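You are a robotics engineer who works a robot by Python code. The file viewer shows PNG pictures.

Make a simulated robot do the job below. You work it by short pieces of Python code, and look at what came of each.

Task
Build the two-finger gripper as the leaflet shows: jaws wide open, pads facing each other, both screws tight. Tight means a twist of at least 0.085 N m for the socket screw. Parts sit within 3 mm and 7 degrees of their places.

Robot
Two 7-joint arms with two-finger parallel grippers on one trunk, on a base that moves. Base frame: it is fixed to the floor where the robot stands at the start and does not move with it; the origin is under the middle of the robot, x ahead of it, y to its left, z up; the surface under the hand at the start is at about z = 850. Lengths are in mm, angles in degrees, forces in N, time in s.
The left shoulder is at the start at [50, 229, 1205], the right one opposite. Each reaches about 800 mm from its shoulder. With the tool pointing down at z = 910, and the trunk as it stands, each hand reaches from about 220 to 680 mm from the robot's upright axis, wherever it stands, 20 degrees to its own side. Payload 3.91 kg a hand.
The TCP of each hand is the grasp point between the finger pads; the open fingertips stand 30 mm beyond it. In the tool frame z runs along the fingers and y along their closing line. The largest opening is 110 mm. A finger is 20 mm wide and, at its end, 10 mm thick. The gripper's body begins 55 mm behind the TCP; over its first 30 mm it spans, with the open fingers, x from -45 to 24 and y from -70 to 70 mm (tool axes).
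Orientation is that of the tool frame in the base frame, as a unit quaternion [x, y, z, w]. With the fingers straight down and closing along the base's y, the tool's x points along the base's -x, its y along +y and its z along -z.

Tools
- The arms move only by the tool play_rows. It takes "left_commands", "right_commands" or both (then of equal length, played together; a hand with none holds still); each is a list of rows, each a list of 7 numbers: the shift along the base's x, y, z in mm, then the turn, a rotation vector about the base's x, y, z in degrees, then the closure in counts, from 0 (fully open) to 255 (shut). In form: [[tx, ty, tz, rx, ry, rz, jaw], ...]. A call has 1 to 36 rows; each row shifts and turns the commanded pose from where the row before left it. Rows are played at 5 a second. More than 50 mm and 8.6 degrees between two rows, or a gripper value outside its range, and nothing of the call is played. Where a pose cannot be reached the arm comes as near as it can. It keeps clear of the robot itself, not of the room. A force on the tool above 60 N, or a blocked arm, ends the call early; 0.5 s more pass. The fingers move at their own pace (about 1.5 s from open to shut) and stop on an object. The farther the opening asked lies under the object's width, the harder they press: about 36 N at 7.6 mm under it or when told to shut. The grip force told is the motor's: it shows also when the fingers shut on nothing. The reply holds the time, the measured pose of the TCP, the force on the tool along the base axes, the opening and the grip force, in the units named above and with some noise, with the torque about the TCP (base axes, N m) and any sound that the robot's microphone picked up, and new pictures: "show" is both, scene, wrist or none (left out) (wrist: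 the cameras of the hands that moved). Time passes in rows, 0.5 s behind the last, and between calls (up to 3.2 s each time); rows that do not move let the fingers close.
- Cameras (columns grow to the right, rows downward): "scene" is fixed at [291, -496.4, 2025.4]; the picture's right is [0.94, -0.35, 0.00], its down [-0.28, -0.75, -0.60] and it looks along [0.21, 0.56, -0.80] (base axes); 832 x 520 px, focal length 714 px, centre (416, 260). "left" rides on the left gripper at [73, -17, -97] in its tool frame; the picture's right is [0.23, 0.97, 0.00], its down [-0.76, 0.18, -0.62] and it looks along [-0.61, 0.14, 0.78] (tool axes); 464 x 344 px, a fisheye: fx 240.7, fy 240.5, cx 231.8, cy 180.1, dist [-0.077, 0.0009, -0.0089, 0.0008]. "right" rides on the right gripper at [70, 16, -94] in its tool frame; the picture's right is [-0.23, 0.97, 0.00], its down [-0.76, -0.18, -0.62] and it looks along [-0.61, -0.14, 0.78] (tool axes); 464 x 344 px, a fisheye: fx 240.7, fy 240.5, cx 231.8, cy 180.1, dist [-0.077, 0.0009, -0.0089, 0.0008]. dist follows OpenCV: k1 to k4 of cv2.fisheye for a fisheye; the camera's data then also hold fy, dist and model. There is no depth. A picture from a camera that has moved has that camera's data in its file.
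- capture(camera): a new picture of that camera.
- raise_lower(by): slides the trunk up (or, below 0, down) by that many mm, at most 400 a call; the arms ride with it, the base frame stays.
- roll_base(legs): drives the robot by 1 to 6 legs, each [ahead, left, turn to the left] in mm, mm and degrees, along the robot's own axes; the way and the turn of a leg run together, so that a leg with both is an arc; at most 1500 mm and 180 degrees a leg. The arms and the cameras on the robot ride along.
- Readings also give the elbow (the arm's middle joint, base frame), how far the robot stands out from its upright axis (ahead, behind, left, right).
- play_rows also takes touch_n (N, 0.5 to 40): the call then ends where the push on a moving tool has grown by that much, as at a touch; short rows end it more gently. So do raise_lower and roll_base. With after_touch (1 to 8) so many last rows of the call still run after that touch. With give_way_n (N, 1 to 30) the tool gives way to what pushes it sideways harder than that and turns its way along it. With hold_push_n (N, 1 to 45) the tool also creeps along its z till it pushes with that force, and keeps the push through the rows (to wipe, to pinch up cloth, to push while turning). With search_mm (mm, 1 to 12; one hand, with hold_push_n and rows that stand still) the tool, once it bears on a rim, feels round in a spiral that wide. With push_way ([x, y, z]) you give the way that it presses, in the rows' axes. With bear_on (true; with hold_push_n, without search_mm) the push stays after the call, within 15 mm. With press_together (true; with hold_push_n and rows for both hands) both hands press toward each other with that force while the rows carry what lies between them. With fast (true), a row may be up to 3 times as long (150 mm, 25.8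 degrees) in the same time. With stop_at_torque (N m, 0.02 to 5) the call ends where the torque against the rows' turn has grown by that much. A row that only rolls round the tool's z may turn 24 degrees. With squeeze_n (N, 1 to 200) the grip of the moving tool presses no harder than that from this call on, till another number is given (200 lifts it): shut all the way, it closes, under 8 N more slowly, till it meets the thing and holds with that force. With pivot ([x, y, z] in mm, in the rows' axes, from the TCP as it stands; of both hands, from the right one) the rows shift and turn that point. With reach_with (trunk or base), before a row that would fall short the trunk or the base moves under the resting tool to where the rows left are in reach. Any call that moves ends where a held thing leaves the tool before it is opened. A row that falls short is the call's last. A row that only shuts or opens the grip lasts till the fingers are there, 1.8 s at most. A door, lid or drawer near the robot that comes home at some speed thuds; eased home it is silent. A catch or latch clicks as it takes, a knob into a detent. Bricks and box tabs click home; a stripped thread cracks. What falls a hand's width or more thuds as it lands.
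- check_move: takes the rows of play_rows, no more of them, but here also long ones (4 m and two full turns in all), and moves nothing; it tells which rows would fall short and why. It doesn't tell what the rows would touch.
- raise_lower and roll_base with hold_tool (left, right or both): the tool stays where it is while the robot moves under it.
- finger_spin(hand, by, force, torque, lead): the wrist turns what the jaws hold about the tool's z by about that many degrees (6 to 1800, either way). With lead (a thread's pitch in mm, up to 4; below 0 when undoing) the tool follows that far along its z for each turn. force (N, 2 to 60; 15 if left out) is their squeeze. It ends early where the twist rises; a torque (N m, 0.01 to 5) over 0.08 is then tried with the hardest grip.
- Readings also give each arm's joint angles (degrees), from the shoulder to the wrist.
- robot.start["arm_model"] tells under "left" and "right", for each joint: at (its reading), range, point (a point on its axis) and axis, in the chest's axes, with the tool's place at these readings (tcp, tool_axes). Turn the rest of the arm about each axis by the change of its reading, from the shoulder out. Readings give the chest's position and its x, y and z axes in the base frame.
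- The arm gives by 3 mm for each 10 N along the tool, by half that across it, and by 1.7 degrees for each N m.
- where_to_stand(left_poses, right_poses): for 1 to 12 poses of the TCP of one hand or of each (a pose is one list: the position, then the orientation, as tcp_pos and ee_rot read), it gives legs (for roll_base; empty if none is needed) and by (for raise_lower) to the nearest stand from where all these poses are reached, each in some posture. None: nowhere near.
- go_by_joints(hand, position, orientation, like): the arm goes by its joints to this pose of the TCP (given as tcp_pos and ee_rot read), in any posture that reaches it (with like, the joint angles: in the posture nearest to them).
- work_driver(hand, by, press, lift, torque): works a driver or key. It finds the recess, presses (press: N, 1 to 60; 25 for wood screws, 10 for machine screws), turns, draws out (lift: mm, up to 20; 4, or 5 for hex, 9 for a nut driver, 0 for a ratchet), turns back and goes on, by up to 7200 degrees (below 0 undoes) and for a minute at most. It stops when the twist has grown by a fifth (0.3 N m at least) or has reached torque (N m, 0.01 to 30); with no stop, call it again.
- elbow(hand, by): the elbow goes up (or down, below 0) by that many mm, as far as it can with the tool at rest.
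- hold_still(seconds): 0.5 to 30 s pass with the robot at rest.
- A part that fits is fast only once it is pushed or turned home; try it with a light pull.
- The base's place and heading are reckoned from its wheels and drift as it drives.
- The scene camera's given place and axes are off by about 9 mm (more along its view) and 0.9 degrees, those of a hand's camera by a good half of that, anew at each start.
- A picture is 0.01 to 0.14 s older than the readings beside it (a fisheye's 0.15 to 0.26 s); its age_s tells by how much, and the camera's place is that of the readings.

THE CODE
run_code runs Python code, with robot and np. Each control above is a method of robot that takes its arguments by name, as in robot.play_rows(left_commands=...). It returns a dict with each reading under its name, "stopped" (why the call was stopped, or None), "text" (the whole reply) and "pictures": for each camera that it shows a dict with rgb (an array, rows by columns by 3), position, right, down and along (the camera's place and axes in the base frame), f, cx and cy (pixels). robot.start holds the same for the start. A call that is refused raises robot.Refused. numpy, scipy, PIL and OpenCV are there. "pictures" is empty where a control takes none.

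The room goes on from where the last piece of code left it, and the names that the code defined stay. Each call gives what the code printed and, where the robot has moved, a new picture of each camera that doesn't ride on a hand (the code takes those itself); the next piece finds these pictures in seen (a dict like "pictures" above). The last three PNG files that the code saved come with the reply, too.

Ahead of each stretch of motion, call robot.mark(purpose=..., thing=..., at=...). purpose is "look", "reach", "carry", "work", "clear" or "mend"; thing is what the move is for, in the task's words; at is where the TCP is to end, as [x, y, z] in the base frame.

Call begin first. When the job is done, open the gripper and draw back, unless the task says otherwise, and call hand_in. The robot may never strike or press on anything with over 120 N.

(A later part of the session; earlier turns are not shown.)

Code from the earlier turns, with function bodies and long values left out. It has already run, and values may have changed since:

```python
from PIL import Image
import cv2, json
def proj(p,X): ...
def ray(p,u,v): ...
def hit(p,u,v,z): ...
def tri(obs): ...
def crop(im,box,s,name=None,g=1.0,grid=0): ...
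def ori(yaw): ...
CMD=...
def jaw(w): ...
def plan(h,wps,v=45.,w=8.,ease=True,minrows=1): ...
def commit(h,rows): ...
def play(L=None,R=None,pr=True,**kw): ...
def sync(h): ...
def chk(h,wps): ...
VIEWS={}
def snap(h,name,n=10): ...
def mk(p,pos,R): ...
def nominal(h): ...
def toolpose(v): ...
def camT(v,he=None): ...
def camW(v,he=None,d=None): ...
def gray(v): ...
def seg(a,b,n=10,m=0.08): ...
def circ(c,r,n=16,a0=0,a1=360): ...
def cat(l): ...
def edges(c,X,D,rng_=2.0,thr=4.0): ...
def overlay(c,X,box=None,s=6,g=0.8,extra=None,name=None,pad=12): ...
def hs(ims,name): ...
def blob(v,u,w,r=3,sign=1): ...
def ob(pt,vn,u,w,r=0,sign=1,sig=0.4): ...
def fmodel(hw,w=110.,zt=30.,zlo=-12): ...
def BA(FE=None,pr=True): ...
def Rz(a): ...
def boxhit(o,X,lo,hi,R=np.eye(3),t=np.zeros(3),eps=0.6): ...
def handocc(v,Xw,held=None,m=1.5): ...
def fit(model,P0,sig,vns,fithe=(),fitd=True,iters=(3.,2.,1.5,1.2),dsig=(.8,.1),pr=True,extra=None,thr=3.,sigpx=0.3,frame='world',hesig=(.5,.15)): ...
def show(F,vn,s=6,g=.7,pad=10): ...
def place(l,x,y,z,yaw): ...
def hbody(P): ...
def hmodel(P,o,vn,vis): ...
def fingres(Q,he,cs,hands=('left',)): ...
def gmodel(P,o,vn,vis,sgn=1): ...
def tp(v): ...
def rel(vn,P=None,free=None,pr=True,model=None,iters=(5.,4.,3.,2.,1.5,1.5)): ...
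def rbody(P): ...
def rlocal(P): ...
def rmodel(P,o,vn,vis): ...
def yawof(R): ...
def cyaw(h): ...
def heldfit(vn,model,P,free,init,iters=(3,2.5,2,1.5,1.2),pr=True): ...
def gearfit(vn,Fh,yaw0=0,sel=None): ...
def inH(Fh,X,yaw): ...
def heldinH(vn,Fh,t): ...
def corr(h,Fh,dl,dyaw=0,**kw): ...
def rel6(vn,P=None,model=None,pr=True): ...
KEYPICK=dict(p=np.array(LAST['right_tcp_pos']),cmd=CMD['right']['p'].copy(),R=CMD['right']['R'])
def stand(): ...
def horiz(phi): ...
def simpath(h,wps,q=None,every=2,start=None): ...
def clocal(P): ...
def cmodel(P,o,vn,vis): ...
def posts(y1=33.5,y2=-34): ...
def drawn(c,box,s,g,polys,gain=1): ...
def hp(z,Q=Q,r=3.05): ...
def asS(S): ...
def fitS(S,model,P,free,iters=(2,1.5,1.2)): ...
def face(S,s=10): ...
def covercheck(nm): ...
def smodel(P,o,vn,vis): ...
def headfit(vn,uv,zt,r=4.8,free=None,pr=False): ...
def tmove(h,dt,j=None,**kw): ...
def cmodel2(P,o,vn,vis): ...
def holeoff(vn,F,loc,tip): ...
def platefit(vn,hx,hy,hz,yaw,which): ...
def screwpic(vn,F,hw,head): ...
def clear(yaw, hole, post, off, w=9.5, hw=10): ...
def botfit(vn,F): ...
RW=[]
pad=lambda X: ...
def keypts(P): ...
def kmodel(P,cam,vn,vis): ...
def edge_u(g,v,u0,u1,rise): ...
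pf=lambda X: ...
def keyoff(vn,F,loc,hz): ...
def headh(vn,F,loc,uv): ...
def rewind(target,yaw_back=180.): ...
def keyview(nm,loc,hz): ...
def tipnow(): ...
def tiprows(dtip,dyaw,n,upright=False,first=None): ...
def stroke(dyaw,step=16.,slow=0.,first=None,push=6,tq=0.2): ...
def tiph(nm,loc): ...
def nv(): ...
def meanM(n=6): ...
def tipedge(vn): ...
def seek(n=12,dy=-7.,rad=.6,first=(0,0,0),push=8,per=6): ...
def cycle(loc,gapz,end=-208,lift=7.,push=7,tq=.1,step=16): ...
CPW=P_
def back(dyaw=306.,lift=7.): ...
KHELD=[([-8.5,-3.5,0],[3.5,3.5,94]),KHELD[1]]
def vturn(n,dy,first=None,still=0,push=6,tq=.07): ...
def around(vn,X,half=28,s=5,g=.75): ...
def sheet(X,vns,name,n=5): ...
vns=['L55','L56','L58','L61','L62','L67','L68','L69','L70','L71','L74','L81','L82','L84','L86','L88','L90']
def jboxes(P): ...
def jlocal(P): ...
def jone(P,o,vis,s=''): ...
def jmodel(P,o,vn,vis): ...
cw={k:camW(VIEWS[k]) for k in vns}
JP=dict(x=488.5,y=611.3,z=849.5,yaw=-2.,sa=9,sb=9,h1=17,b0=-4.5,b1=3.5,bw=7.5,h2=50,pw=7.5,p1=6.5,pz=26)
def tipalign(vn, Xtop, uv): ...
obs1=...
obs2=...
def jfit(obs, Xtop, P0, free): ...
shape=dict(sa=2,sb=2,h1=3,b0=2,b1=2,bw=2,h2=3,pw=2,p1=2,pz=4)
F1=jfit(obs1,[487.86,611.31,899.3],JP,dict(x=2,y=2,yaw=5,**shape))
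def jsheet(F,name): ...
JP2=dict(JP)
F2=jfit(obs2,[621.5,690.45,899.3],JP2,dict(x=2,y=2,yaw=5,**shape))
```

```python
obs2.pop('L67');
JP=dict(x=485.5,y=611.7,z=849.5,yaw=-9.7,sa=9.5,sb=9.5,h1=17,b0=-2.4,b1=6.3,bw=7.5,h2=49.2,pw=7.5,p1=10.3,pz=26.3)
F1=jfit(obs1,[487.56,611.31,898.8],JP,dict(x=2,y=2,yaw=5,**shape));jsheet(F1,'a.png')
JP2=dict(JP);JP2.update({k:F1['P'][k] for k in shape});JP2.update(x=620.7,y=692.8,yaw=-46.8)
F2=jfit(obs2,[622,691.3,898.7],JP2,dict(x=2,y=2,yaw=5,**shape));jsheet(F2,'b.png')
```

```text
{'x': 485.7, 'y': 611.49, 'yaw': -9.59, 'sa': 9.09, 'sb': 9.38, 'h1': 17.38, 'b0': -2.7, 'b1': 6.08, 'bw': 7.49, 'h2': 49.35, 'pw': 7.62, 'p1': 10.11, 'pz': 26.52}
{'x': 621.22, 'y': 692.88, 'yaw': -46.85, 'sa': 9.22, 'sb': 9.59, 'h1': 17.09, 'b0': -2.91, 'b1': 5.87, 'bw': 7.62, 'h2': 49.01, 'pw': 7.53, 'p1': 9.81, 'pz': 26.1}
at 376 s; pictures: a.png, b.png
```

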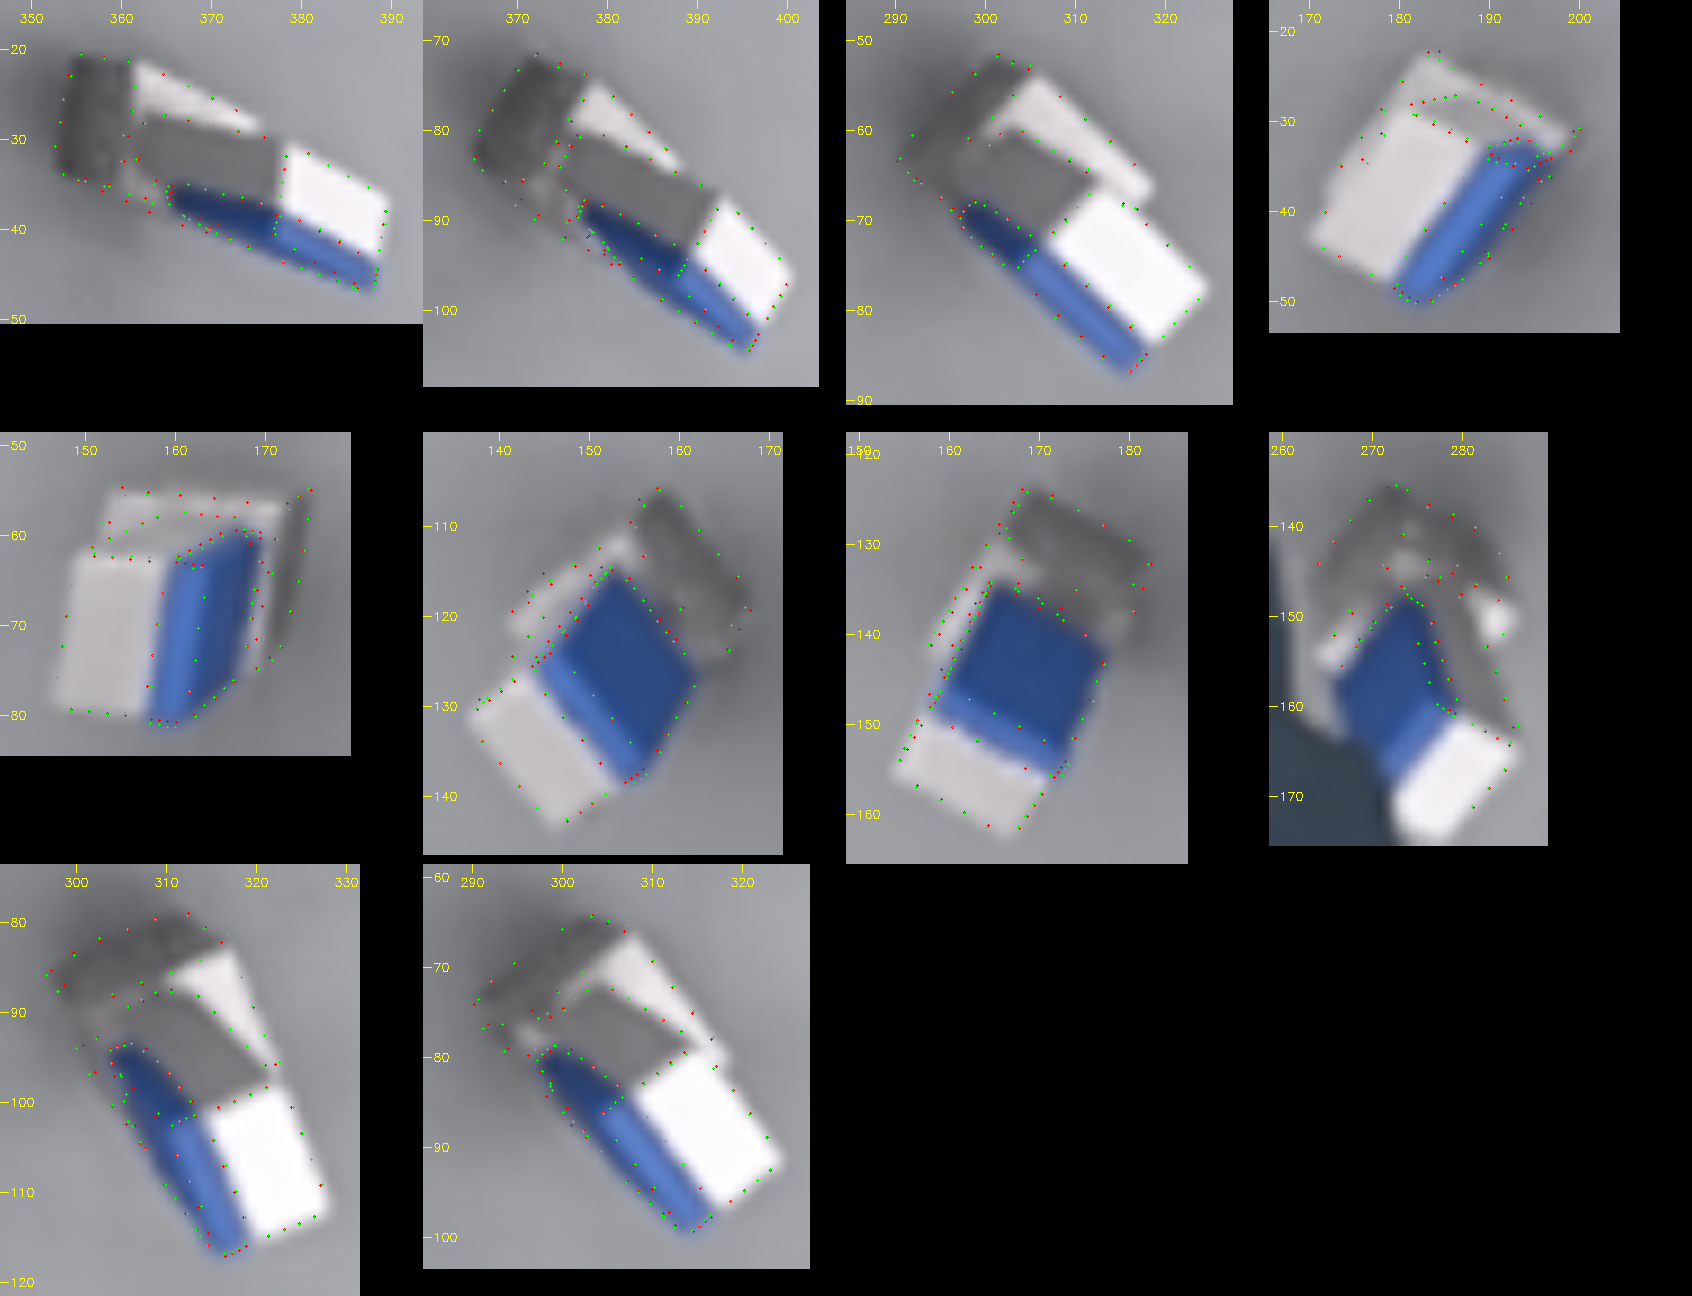

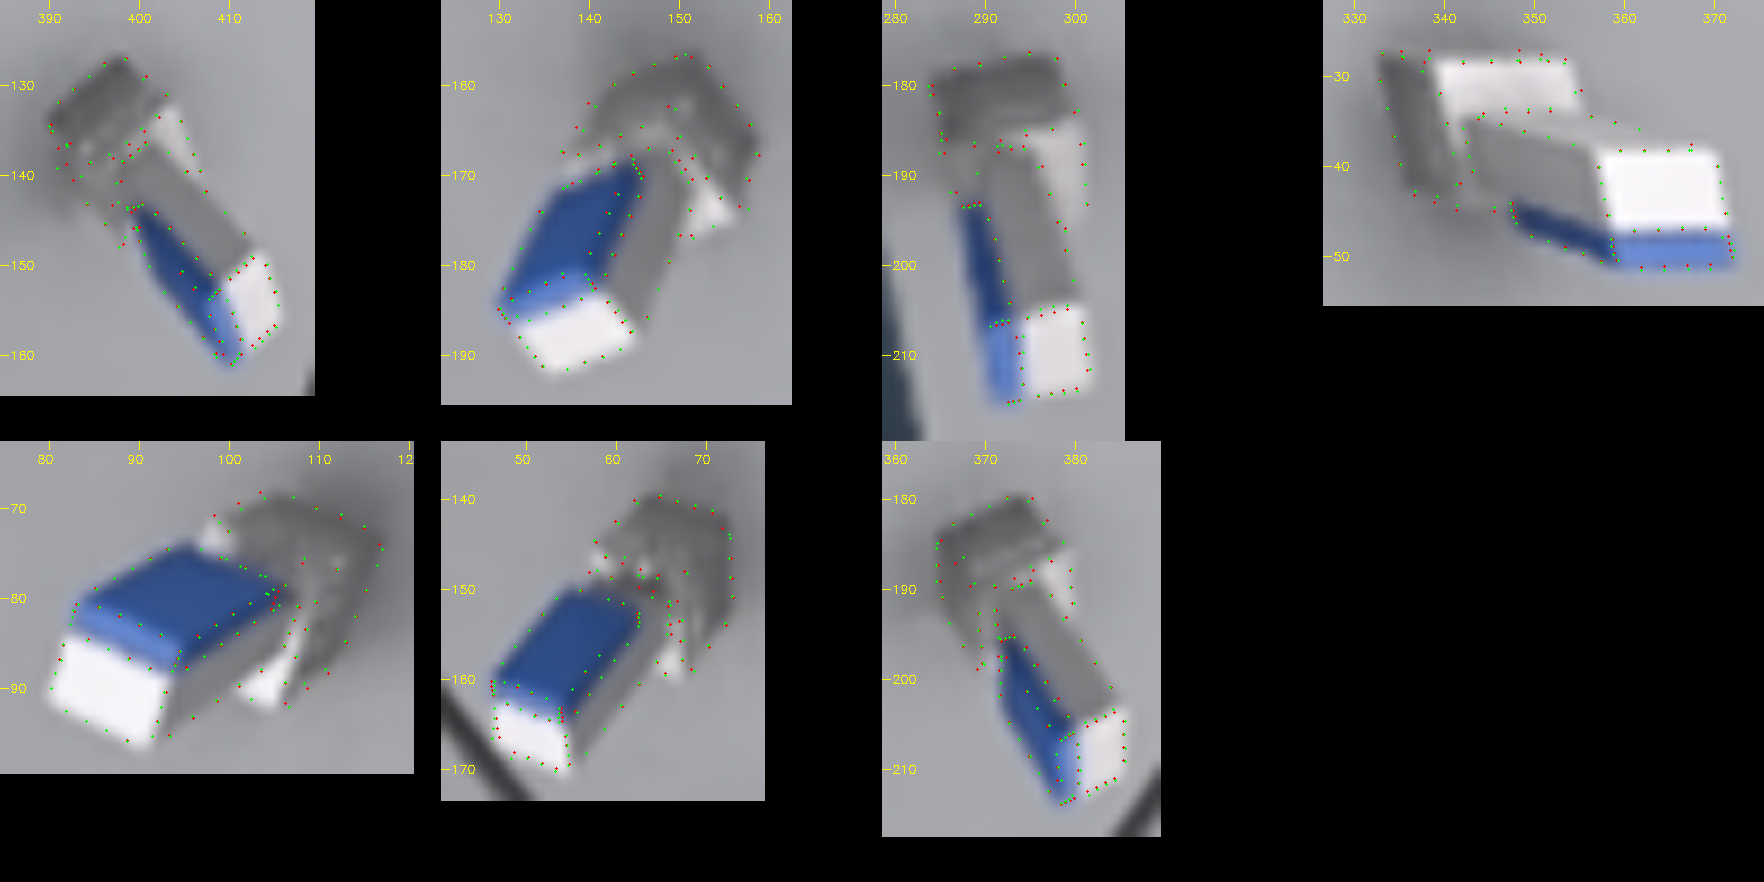

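```python
JS=dict(sa=9.2,sb=9.45,h1=17.2,b0=-2.8,b1=6.0,bw=7.55,h2=49.2,pw=7.55,p1=10.,pz=26.3)
J1=dict(JS,x=485.7,y=611.5,z=849.5,yaw=-9.6);J2=dict(JS,x=621.2,y=692.9,z=849.5,yaw=-46.9)
for k in VIEWS: VIEWS[k]['d']=None if k in list(obs1)+list(obs2)+['L67'] else VIEWS[k].get('d')
g1=np.array([J1['x'],J1['y'],0])+Rz(J1['yaw'])@[1.5,0,0]
p=CMD['left']['p'].copy();jo=jaw(34)
L0=[[0,0,0,0,0,0,jo]]
sv=dict(CMD['left']);commit('left',L0)
L1=plan('left',[(p+[0,8,42],None,None),([515,250,1105],ori(-9.6),None),([490,560,985],None,None),(g1+[0,0,946],None,None)],v=42);CMD['left'].update(sv)
pk=KEYPICK['cmd'];Rk=KEYPICK['R']
pos=[(504,79,989),(494,45,982),(483,10,976),(472,-25,972),(461,-55,968),(452,-80,962),(445,-98,950)]
wr=[(np.array(q,float),w[1],None) for q,w in zip(pos,RW[-2::-1])]+[(pk+[0,0,22],Rk,None)]
R1_=plan('right',wr,v=40,w=8.3)
Rr_=[[0,0,0,0,0,0,255]]*4+R1_
print(len(L0+L1),len(Rr_))
Lr=L0+L1;Lr=Lr+[[0]*6+[jo]]*(len(Rr_)-len(Lr))
print(robot.check_move(left_commands=Lr,right_commands=Rr_)['text'])
print(np.round(np.array(Rr_)[:,:6],1))
```

```text
16 31
every row is in reach
[[  0.    0.    0.    0.    0.    0. ]
 [  0.    0.    0.    0.    0.    0. ]
 [  0.    0.    0.    0.    0.    0. ]
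 [  0.    0.    0.    0.    0.    0. ]
 [ -1.6  -4.5  -0.9  -1.8  -3.9   0.8]
 [ -2.9  -8.2  -1.6  -3.3  -7.1   1.5]
 [ -2.9  -8.2  -1.6  -3.3  -7.1   1.5]
 [ -2.9  -8.2  -1.6  -3.3  -7.1   1.5]
 [ -2.8  -9.   -1.8  -3.3  -6.9   2.2]
 [ -2.7  -9.3  -1.9  -3.3  -6.9   2.4]
 [ -2.7  -9.3  -1.9  -3.3  -6.9   2.4]
 [ -2.8  -9.4  -1.9  -3.3  -6.8   2.5]
 [ -3.1 -10.   -1.7  -3.4  -6.4   3.3]
 [ -3.1 -10.   -1.7  -3.4  -6.4   3.3]
 [ -3.1 -10.   -1.7  -3.4  -6.4   3.3]
 [ -3.2 -10.2  -1.4  -3.5  -6.    3.9]
 [ -3.3 -10.4  -1.2  -3.6  -5.7   4.3]
 [ -3.3 -10.4  -1.2  -3.6  -5.7   4.3]
 [ -3.3 -10.2  -1.2  -3.7  -5.5   4.5]
 [ -3.5  -9.4  -1.3  -3.9  -4.7   5.1]
 [ -3.5  -9.4  -1.3  -3.9  -4.7   5.1]
 [ -3.4  -9.3  -1.3  -3.9  -4.7   5.2]
 [ -3.   -8.3  -2.   -4.2  -3.5   5.8]
 [ -3.   -8.3  -2.   -4.2  -3.5   5.8]
 [ -3.   -8.2  -2.1  -4.2  -3.4   5.9]
 [ -2.5  -6.4  -4.2  -4.5  -2.    6.3]
 [ -2.5  -6.4  -4.2  -4.5  -2.    6.3]
 [ -2.1  -5.5  -6.6  -4.5  -1.6   6.4]
 [ -0.9  -2.4 -15.4  -4.5  -0.2   6.6]
 [ -0.9  -2.4 -15.4  -4.5  -0.2   6.6]
 [ -0.4  -1.1  -6.9  -2.   -0.1   3. ]]
at 376 s; pictures: scene
```

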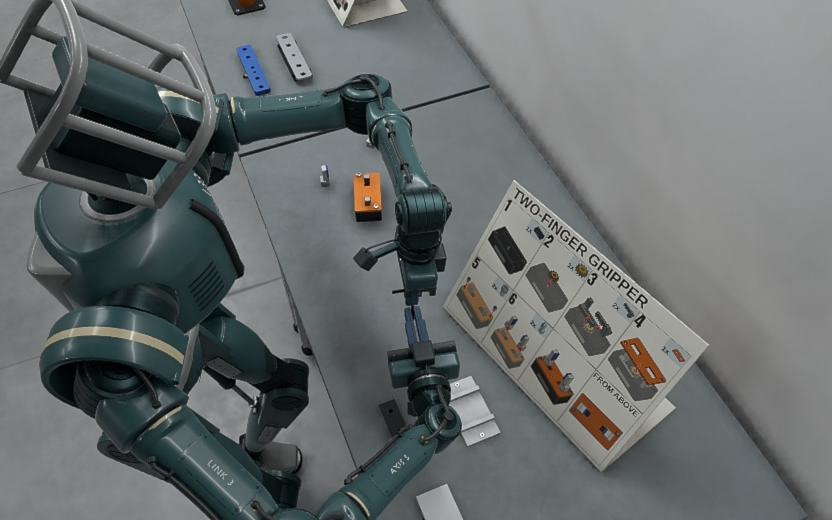

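```python
L0=[[0,0,0,0,0,0,jo]]*2+[[0,1,14,0,0,0,jo],[0,3,22,0,0,0,jo],[0,8,14,0,0,0,jo]]
sv=dict(CMD['left']);commit('left',L0)
L1=plan('left',[([512,260,1115],ori(-9.6),None),([490,560,995],None,None),(g1+[0,0,946],None,None)],v=26);CMD['left'].update(sv)
wr[-1]=(pk+[0,0,25],Rk,None)
Rr_=[[0,0,0,0,0,0,255]]*5+plan('right',wr,v=40,w=8.3)
print(len(L0+L1),len(Rr_))
robot.mark(purpose='carry',thing='hex key back to its block; left hand to the finger',at=[float(x) for x in pk+[0,0,25]])
r=play(L=L0+L1,R=Rr_)
vL=snap('left','L93',14);vR=snap('right','R10',12)
hs([crop(vL,(130,20,350,220),3,g=.7,grid=20),crop(vR,(120,20,350,220),3,g=.7,grid=20)],'a.png')
print([(k,VIEWS[k]['st']['right_tcp_pos'],VIEWS[k]['st']['right_gripper_width']) for k in VIEWS if k[0]=='R' and 'st' in VIEWS[k]])
```

```text
26 32
t 383.2 stopped: None
  left [488.2, 611.8, 945.3] rpy [ -0.1  -0.1 -10.1] F [-0.2, 0.4, 0.4] M [0.02, 0.01, 0.0] w 34.6 0.0 q [ 75. 110. -94. 131.  82. -73.  31.]
  right [442.8, -103.9, 913.4] rpy [  0.2   0.2 -87.4] F [-0.7, 0.0, 0.1] M [0.01, 0.01, 0.0] w 4.3 36.3 q [ 80.  54. -96. 105. -99.  78. -60.]
  > left joints allow a turn about the tool's z of: [200.0, -140.0]
  > right joints allow a turn about the tool's z of: [230.0, -110.0]
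L93 cam in cmd frame [ 73.53 -17.25 -96.8 ] in read frame [ 74.08 -18.79 -97.63] cmd [487.18 611.25 946.  ]
R10 cam in cmd frame [ 71.23  16.25 -94.  ] in read frame [ 70.91  16.81 -92.23] cmd [ 442.5 -104.5  912. ]
[('R1', [460.6, 215.1, 1184.5], 110.0), ('R2', [470.1, -66.5, 1048.7], 110.0), ('R0', [347.2, 60.9, 1182.9], 110.0), ('R3', [445.1, -103.6, 910.9], 24.2), ('R4', [443.8, -102.8, 886.1], 4.4), ('R5', [515.7, 110.0, 994.2], 4.4), ('R6', [515.5, 110.3, 994.4], 24.9), ('R7', [515.3, 110.2, 994.7], 24.9), ('R8', [515.1, 110.0, 995.4], 24.9), ('R9', [515.1, 110.0, 995.4], 4.3), ('R10', [442.8, -103.9, 913.4], 4.3)]
at 383 s; pictures: scene, a.png
```

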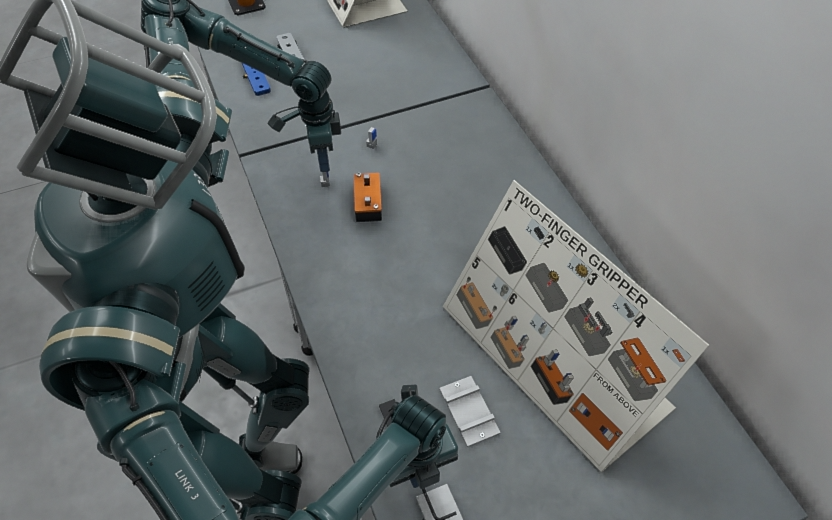

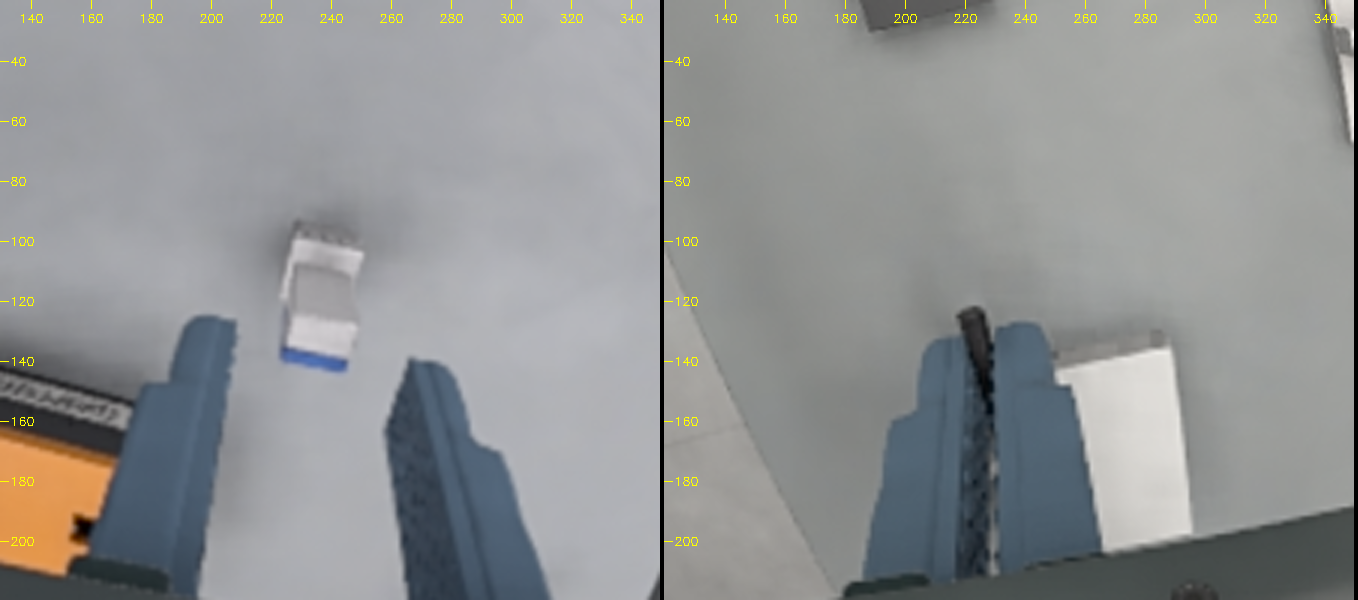

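```python
def jrel(vn,J,free=None,iters=(4,3,2,1.5,1.2)):
    v=VIEWS[vn];v['d']=None;v['held']=[];F=fit(jmodel,J,free or dict(x=3,y=3,z=1.5,yaw=2),[vn],fitd=False,iters=iters,thr=5)
    T,R=toolpose(v);F['tool']=np.r_[R.T@(np.array([F['P'][k] for k in 'xyz'])-T),F['P']['yaw']-yawof(R)];print('in tool',F['tool']);return F
FJ=jrel('L93',J1)
hs([show(FJ,'L93',9,pad=6),crop(VIEWS['R3'],(160,80,320,220),3,g=.7,grid=20),crop(VIEWS['R4'],(160,80,320,220),3,g=.7,grid=20)],'a.png')
S=seen['scene'];hs([crop(S,(380,420,500,520),5,g=.8),crop(robot.start['pictures']['scene'],(380,420,500,520),5,g=.8)],'b.png')
```

```text
{'x': '484.27±0.26', 'y': '612.48±0.05', 'z': '850.94±0.53', 'yaw': '-9.80±0.42'}
  L93 77 med 0.25 rms 0.53 None
in tool [ 4.16  0.72 94.48  0.2 ]
at 383 s; pictures: a.png, b.png
```

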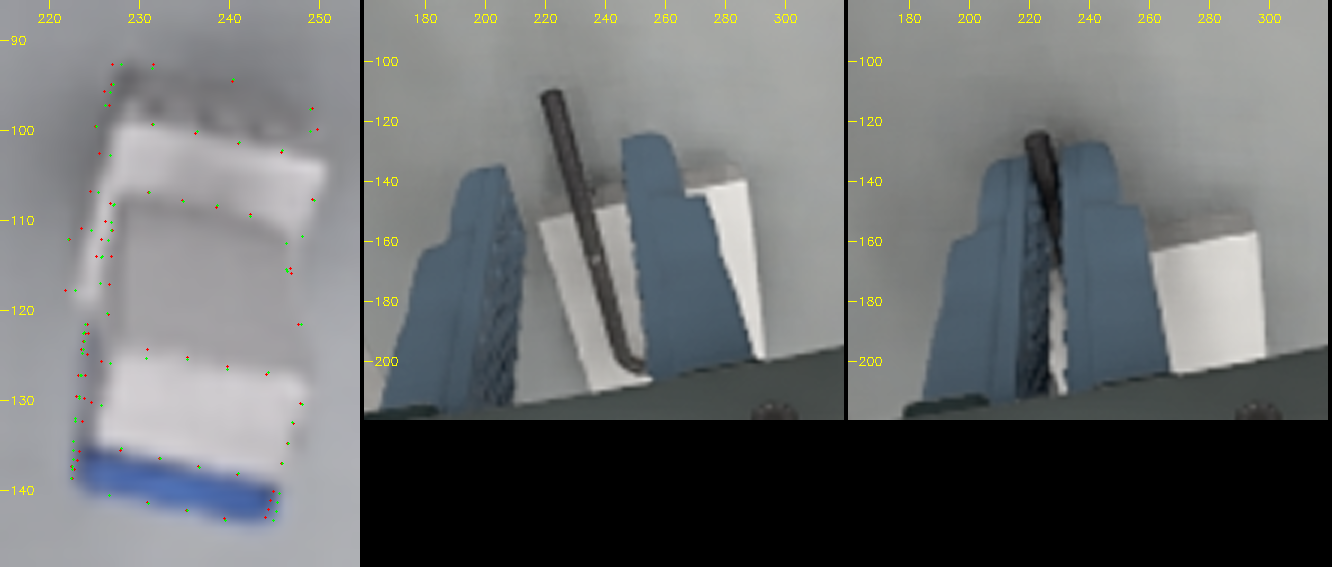

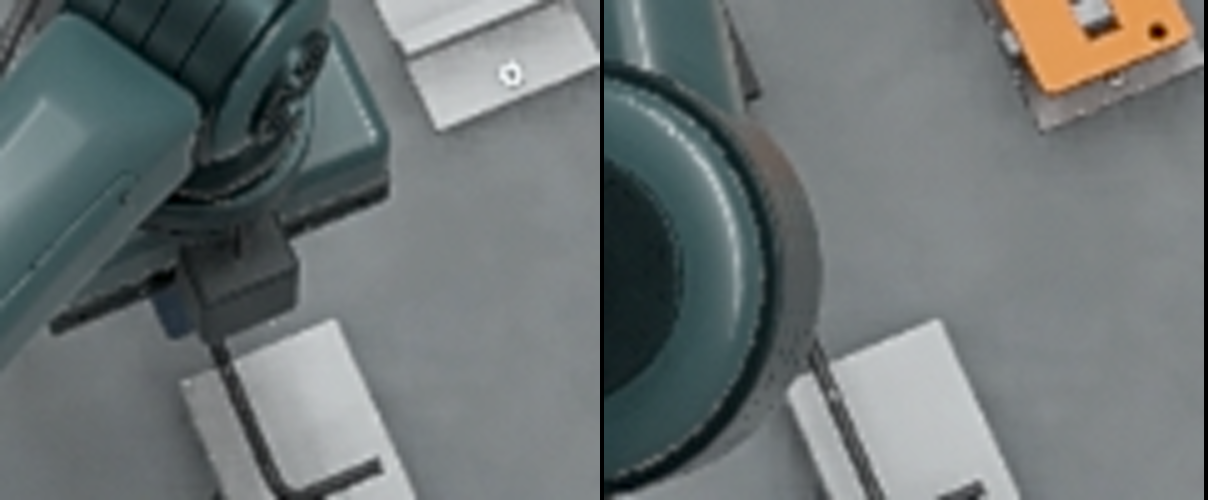

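```python
c=CMD['left'];tg=c['p']+c['R'].apply([2.3,.8,45.3])
Lr=plan('left',[(c['p']+c['R'].apply([2.3,.8,20]),None,None),(tg,None,None)],v=11)
Rr_=[[.6,.4,-8,0,0,-.3,255],[0,0,-9,0,0,0,255],[0,0,-5,0,0,0,255],[0,0,-2.5,0,0,0,255],[0,0,-1.5,0,0,0,255],[0,0,-.8,0,0,0,255]]
robot.mark(purpose='reach',thing='finger (left hand); hex key onto its block (right hand)',at=[float(x) for x in tg])
r=play(L=Lr,R=Rr_)
vL=snap('left','L94',10);vR=snap('right','R11',10)
hs([crop(vL,(170,80,310,220),5,g=.7,grid=20),crop(vR,(160,80,320,220),4,g=.7,grid=20)],'a.png')
```

```text
t 384.9 stopped: None
  left [484.6, 612.9, 900.4] rpy [ -0.1  -0.1 -10.1] F [-0.6, -1.1, 0.0] M [0.04, 0.0, 0.01] w 34.6 0.0 q [  71.  107. -100.  128.   76.  -64.   34.]
  right [443.7, -104.3, 887.2] rpy [  0.2   0.1 -87.7] F [-0.3, -0.3, 0.5] M [-0.06, 0.0, 0.0] w 4.3 36.1 q [  77.   53.  -97.  103. -102.   75.  -60.]
  > left joints allow a turn about the tool's z of: [200.0, -140.0]
  > right joints allow a turn about the tool's z of: [230.0, -110.0]
L94 cam in cmd frame [ 73.78 -17.37 -97.5 ] in read frame [ 72.89 -18.58 -97.92] cmd [485.04 612.42 900.7 ]
R11 cam in cmd frame [ 70.1   16.23 -95.9 ] in read frame [ 70.34  16.49 -93.74] cmd [ 443.1 -104.1  885.2]
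at 385 s; pictures: scene, a.png
```

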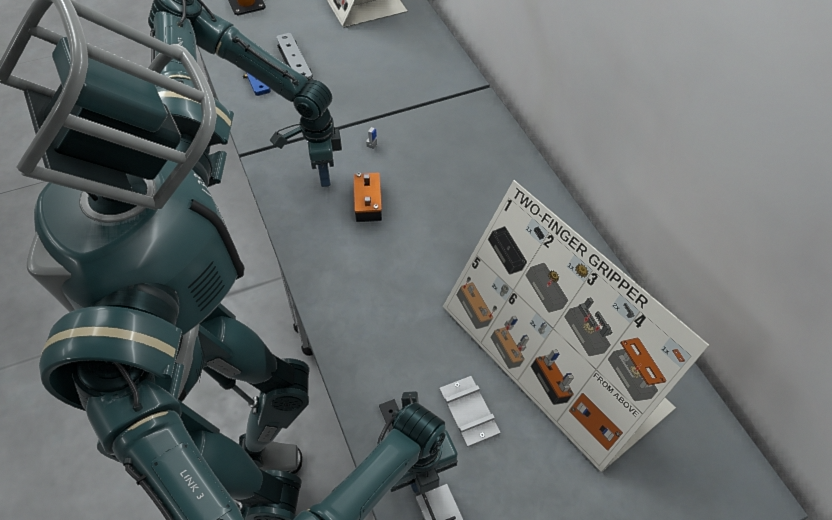

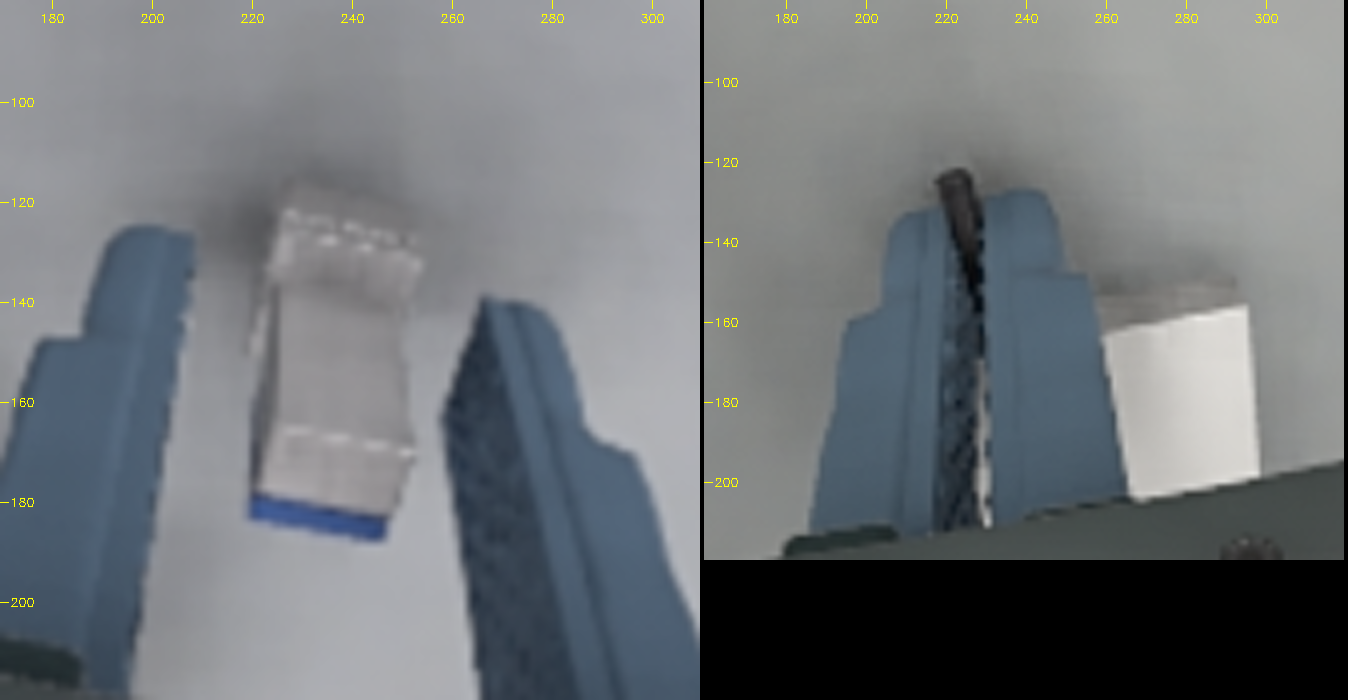

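```python
Jt=dict(J1);T,R=toolpose(VIEWS['L94']);q=T+R@[1.8,0,49.5];Jt.update(x=q[0],y=q[1],z=q[2])
FJ=jrel('L94',Jt,iters=(3,2,1.5,1.2));im0=show(FJ,'L94',7,pad=6)
jr=jaw(24)
dl=CMD['left']['R'].apply([0,float(np.clip(FJ['tool'][1],-1.5,1.5)),0])
Lr=[[*map(float,dl),0,0,0,jaw(24)],[0,0,0,0,0,0,255],[0,0,0,0,0,0,255],[0,0,0,0,0,0,255],[0,0,0,0,0,0,255]]
Rr_=[[0,0,-1.1,0,0,0,255],[0,0,0,0,0,0,255],[0,0,0,0,0,0,jr],[0,0,0,0,0,0,jr],[0,0,0,0,0,0,jr]]
robot.mark(purpose='reach',thing='finger (left hand); hex key let go (right hand)',at=[float(x) for x in CMD['left']['p']])
r=play(L=Lr,R=Rr_)
vL=snap('left','L95',14);vR=snap('right','R12',10)
hs([im0,crop(vL,(190,100,290,210),6,g=.7,grid=10),crop(vR,(160,80,320,220),3,g=.7,grid=20)],'a.png')
```

```text
{'x': '482.91±0.24', 'y': '613.71±0.04', 'z': '851.81±0.32', 'yaw': '-12.04±0.37'}
  L94 64 med 0.25 rms 0.43 None
in tool [ 2.88  0.78 49.03 -2.2 ]
t 386.5 stopped: None
  left [486.8, 613.3, 899.3] rpy [ -0.1  -0.1 -10.1] F [0.1, 0.3, 0.2] M [0.01, 0.02, -0.01] w 15.3 35.5 q [  71.  107. -100.  128.   76.  -64.   34.]
  right [444.1, -104.0, 884.9] rpy [  0.2  -0.1 -88.2] F [-0.2, 0.8, 0.9] M [0.0, -0.03, -0.03] w 24.8 0.1 q [  77.   53.  -97.  103. -102.   75.  -59.]
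  > left joints allow a turn about the tool's z of: [200.0, -140.0]
  > right joints allow a turn about the tool's z of: [230.0, -110.0]
L95 cam in cmd frame [ 72.57 -16.93 -97.6 ] in read frame [ 73.78 -18.13 -99.13] cmd [485.17 613.19 900.7 ]
R12 cam in cmd frame [ 71.4   16.28 -93.8 ] in read frame [ 71.23  15.52 -93.04] cmd [ 443.1 -104.1  884.1]
at 387 s; pictures: scene, a.png
```

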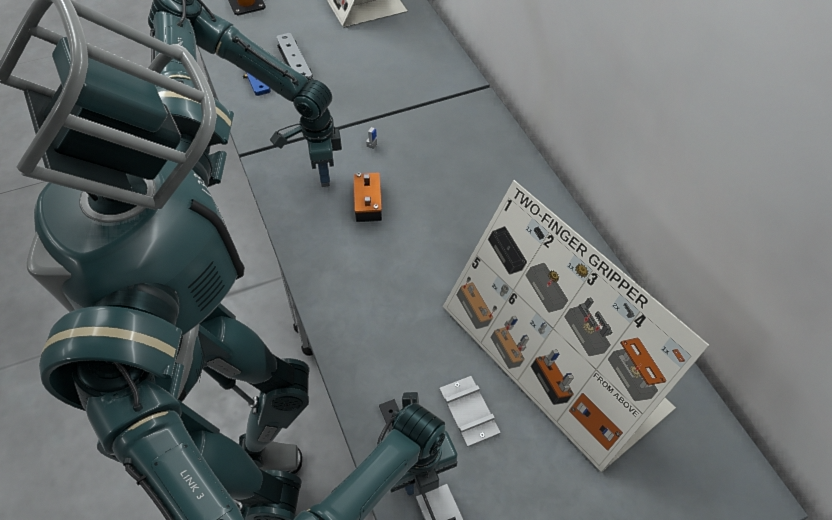

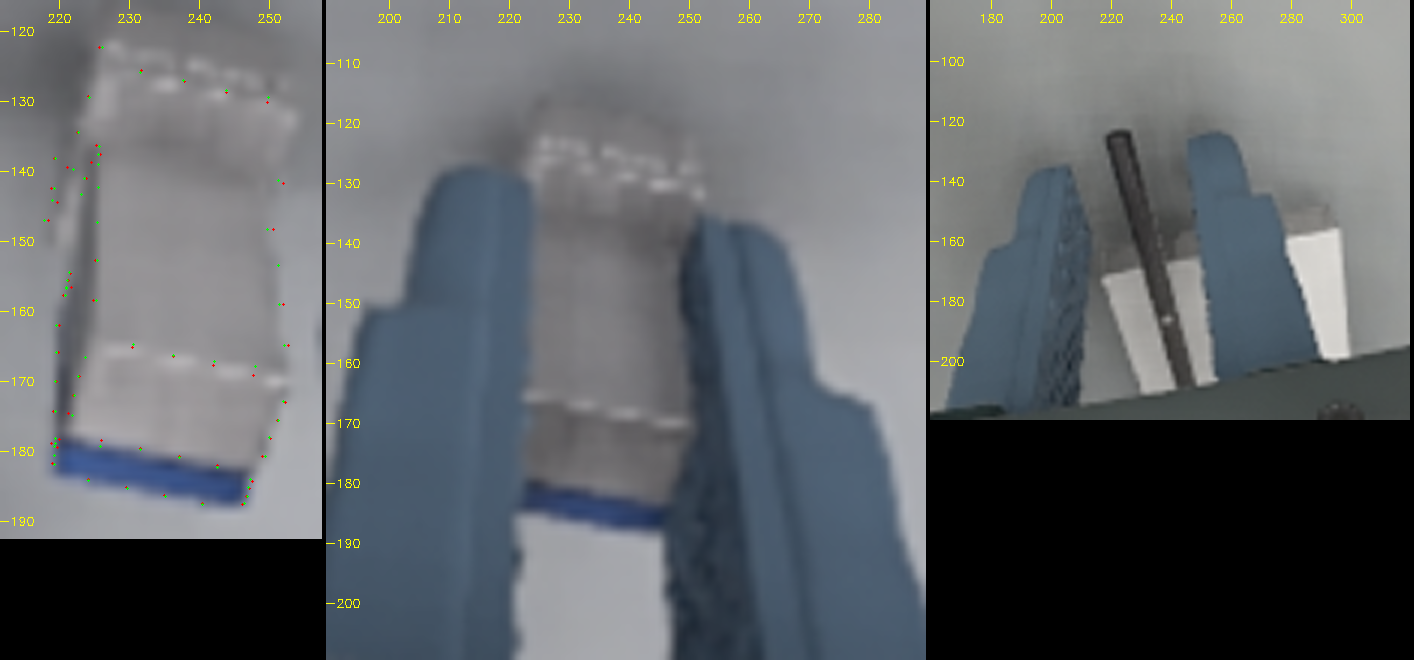

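```python
def jheld(vn,zt=50.2,x0=1.8,zs=.3):
    v=VIEWS[vn];T,R=toolpose(v);v['d']=None;v['held']=[]
    def m(P,o,vn,vis):
        X,D=place(jlocal(JS),0,0,0,0);M=np.diag([-1.,1,-1]);t=np.array([P['tx'],P['ty'],P['tz']])
        Xw=(X@M+t)@R.T+T;Dw=D@M@R.T
        if not vis: return Xw,Dw
        ol=((o-T)@R-t)@M
        return Xw,Dw,~np.any([boxhit(ol,X,lo,hi,eps=.08) for lo,hi in jboxes(JS)],0)
    return fit(m,dict(tx=x0,ty=0,tz=zt),dict(tx=2,ty=.3,tz=zs),[vn],fitd=False,iters=(2,1.5,1.2),thr=4)
FH=jheld('L95');im0=show(FH,'L95',7,pad=6)
def pmodel(P,o,vn,vis):
    l=[];bx=[]
    for s,k in((1,'1'),(-1,'2')):
        cx,cy,a,h=P['px'+k],s*P['ps'+k],P['pa'],P['ph'];t=a-P['pc']
        cs=[(-1,-1),(1,-1),(1,1),(-1,1)]
        for i in range(4):
            A,B=cs[i],cs[(i+1)%4]
            l.append(seg([cx+A[0]*t,cy+A[1]*t,h],[cx+B[0]*t,cy+B[1]*t,h],4,.2))
            l.append(seg([cx+A[0]*a,cy+A[1]*a,1],[cx+A[0]*a,cy+A[1]*a,h-2],3,.15))
        bx.append(([cx-a+.05,cy-a+.05,-5],[cx+a-.05,cy+a-.05,h-P['pc']]))
    X,D=place(l,P['x'],P['y'],P['z'],P['yaw'])
    if not vis: return X,D
    return X,D,~np.any([boxhit(o,X,lo,hi,Rz(P['yaw']),np.array([P['x'],P['y'],P['z']]),.2) for lo,hi in bx],0)
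ims=[im0]
Fs={}
for vn in ['L69','L70','L74','L80','L82','L83','L84']:
    Fs[vn]=rel(vn,CPW,model=cmodel2,pr=False)['P']
def pm(P,o,vn,vis):
    Q=dict(P);Q.update({k:Fs[vn][k] for k in('x','y','z','yaw')});return pmodel(Q,o,vn,vis)
FP=fit(pm,dict(px1=0,px2=0,ps1=33.5,ps2=34,pa=6,ph=15,pc=.6),dict(px1=1,px2=1,ps1=2,ps2=2,pa=.3,ph=1.5,pc=.4),list(Fs),fitd=False,iters=(2,1.5,1.2),thr=6)
hs([im0,show(FP,'L80',6,pad=8)],'a.png');hs([show(FP,'L83',6,pad=8),show(FP,'L69',6,pad=8),show(FP,'L82',6,pad=8)],'b.png')
print({k:[round(float(Fs[k][q]),1) for q in('x','y','z','yaw')] for k in Fs})
```

```text
{'tx': '0.76±0.19', 'ty': '0.02±0.17', 'tz': '50.24±0.26'}
  L95 16 med 0.31 rms 0.44 None
{'px1': '-0.37±0.05', 'px2': '-0.14±0.05', 'ps1': '33.24±0.04', 'ps2': '33.83±0.06', 'pa': '6.09±0.04', 'ph': '14.22±0.10', 'pc': '0.78±0.05'}
  L69 44 med 0.54 rms 0.59 None
  L70 50 med 0.47 rms 0.53 None
  L74 43 med 0.42 rms 0.48 None
  L80 45 med 0.26 rms 0.53 None
  L82 36 med 0.32 rms 0.59 None
  L83 49 med 0.36 rms 0.47 None
  L84 47 med 0.56 rms 0.58 None
{'L69': [561.3, 521.8, 885.3, -10.3], 'L70': [562.4, 520.5, 887.0, -11.1], 'L74': [558.5, 520.5, 884.6, -10.6], 'L80': [558.3, 521.9, 885.3, -12.3], 'L82': [558.9, 521.7, 885.4, -9.8], 'L83': [563.1, 523.5, 885.9, -8.2], 'L84': [559.9, 523.1, 885.8, -9.6]}
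at 387 s; pictures: a.png, b.png
```

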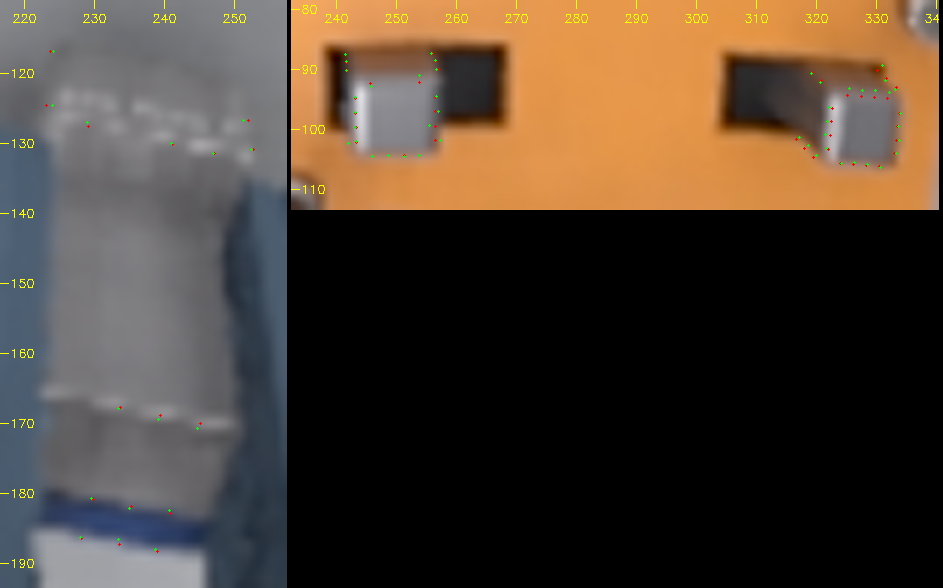

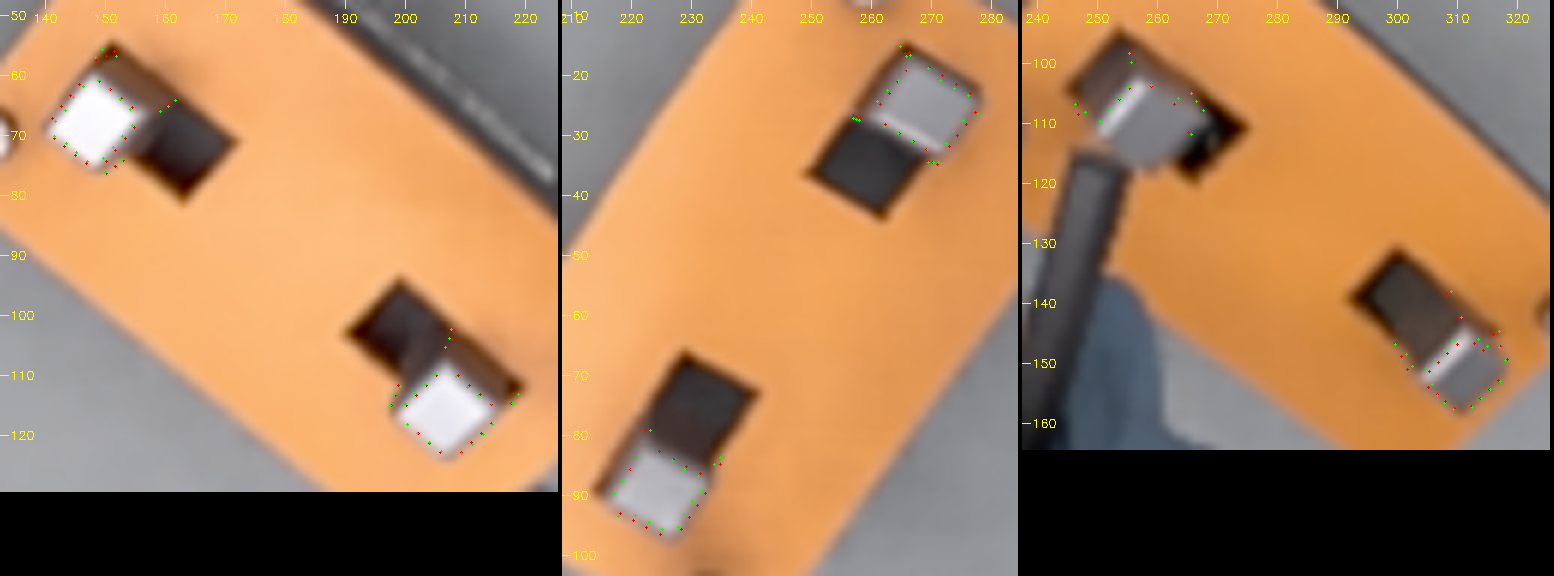

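```python
P_=dict(CPW);P_.update(x=560.2,y=521.7,yaw=-10.7);CPW=P_
def postw(Q,s,px=-.2): return np.array([Q['x'],Q['y'],Q['z']+14.3])+Rz(Q['yaw'])@[px,s,0]
JT=np.array([1.1,0,50.2]);Rp=ori(79.3);hov=postw(CPW,-33.8)+[0,0,7]-Rp.apply(JT);print(hov)
p=CMD['left']['p']
Lr=plan('left',[(p+[0,0,22],None,None),(p+[14,-25,66],ori(12),None),(hov+[-8,14,12],ori(70),None),(hov,Rp,None)],v=24,w=8)
q=CMD['right']['p']
Rr_=plan('right',[(q+[0,0,40],None,None),(q+[-25,-35,125],None,jaw(70))],v=14)
print(len(Lr),len(Rr_))
robot.mark(purpose='carry',thing='finger',at=[float(x) for x in hov])
r=play(L=Lr,R=Rr_)
vL=snap('left','L96',16);vR=snap('right','R13',6)
hs([crop(vL,(180,70,310,200),6,g=.7,grid=10),crop(vR,(140,40,340,240),3,g=.7,grid=20)],'a.png')
```

```text
[553.93 489.61 956.5 ]
14 11
t 389.8 stopped: None
  left [555.3, 489.9, 954.9] rpy [-0.2 -0.  78.7] F [-1.1, 0.2, 0.2] M [-0.01, -0.02, 0.01] w 15.3 35.8 q [ 75.  82. -87. 124.  81. -81. 141.]
  right [419.8, -139.3, 1009.0] rpy [ -0.2   0.2 -87.7] F [-0.2, 0.3, -0.1] M [0.0, 0.03, 0.02] w 70.0 0.1 q [ 90.  63. -92. 110. -90.  88. -65.]
  > left joints allow a turn about the tool's z of: [310.0, -30.0]
  > right joints allow a turn about the tool's z of: [230.0, -100.0]
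L96 cam in cmd frame [ 74.37 -15.24 -94.9 ] in read frame [ 74.74 -14.99 -96.48] cmd [553.93 489.61 956.5 ]
R13 cam in cmd frame [ 69.93  18.23 -93.2 ] in read frame [ 70.35  16.73 -93.14] cmd [ 418.1 -139.1 1009.1]
at 390 s; pictures: scene, a.png
```

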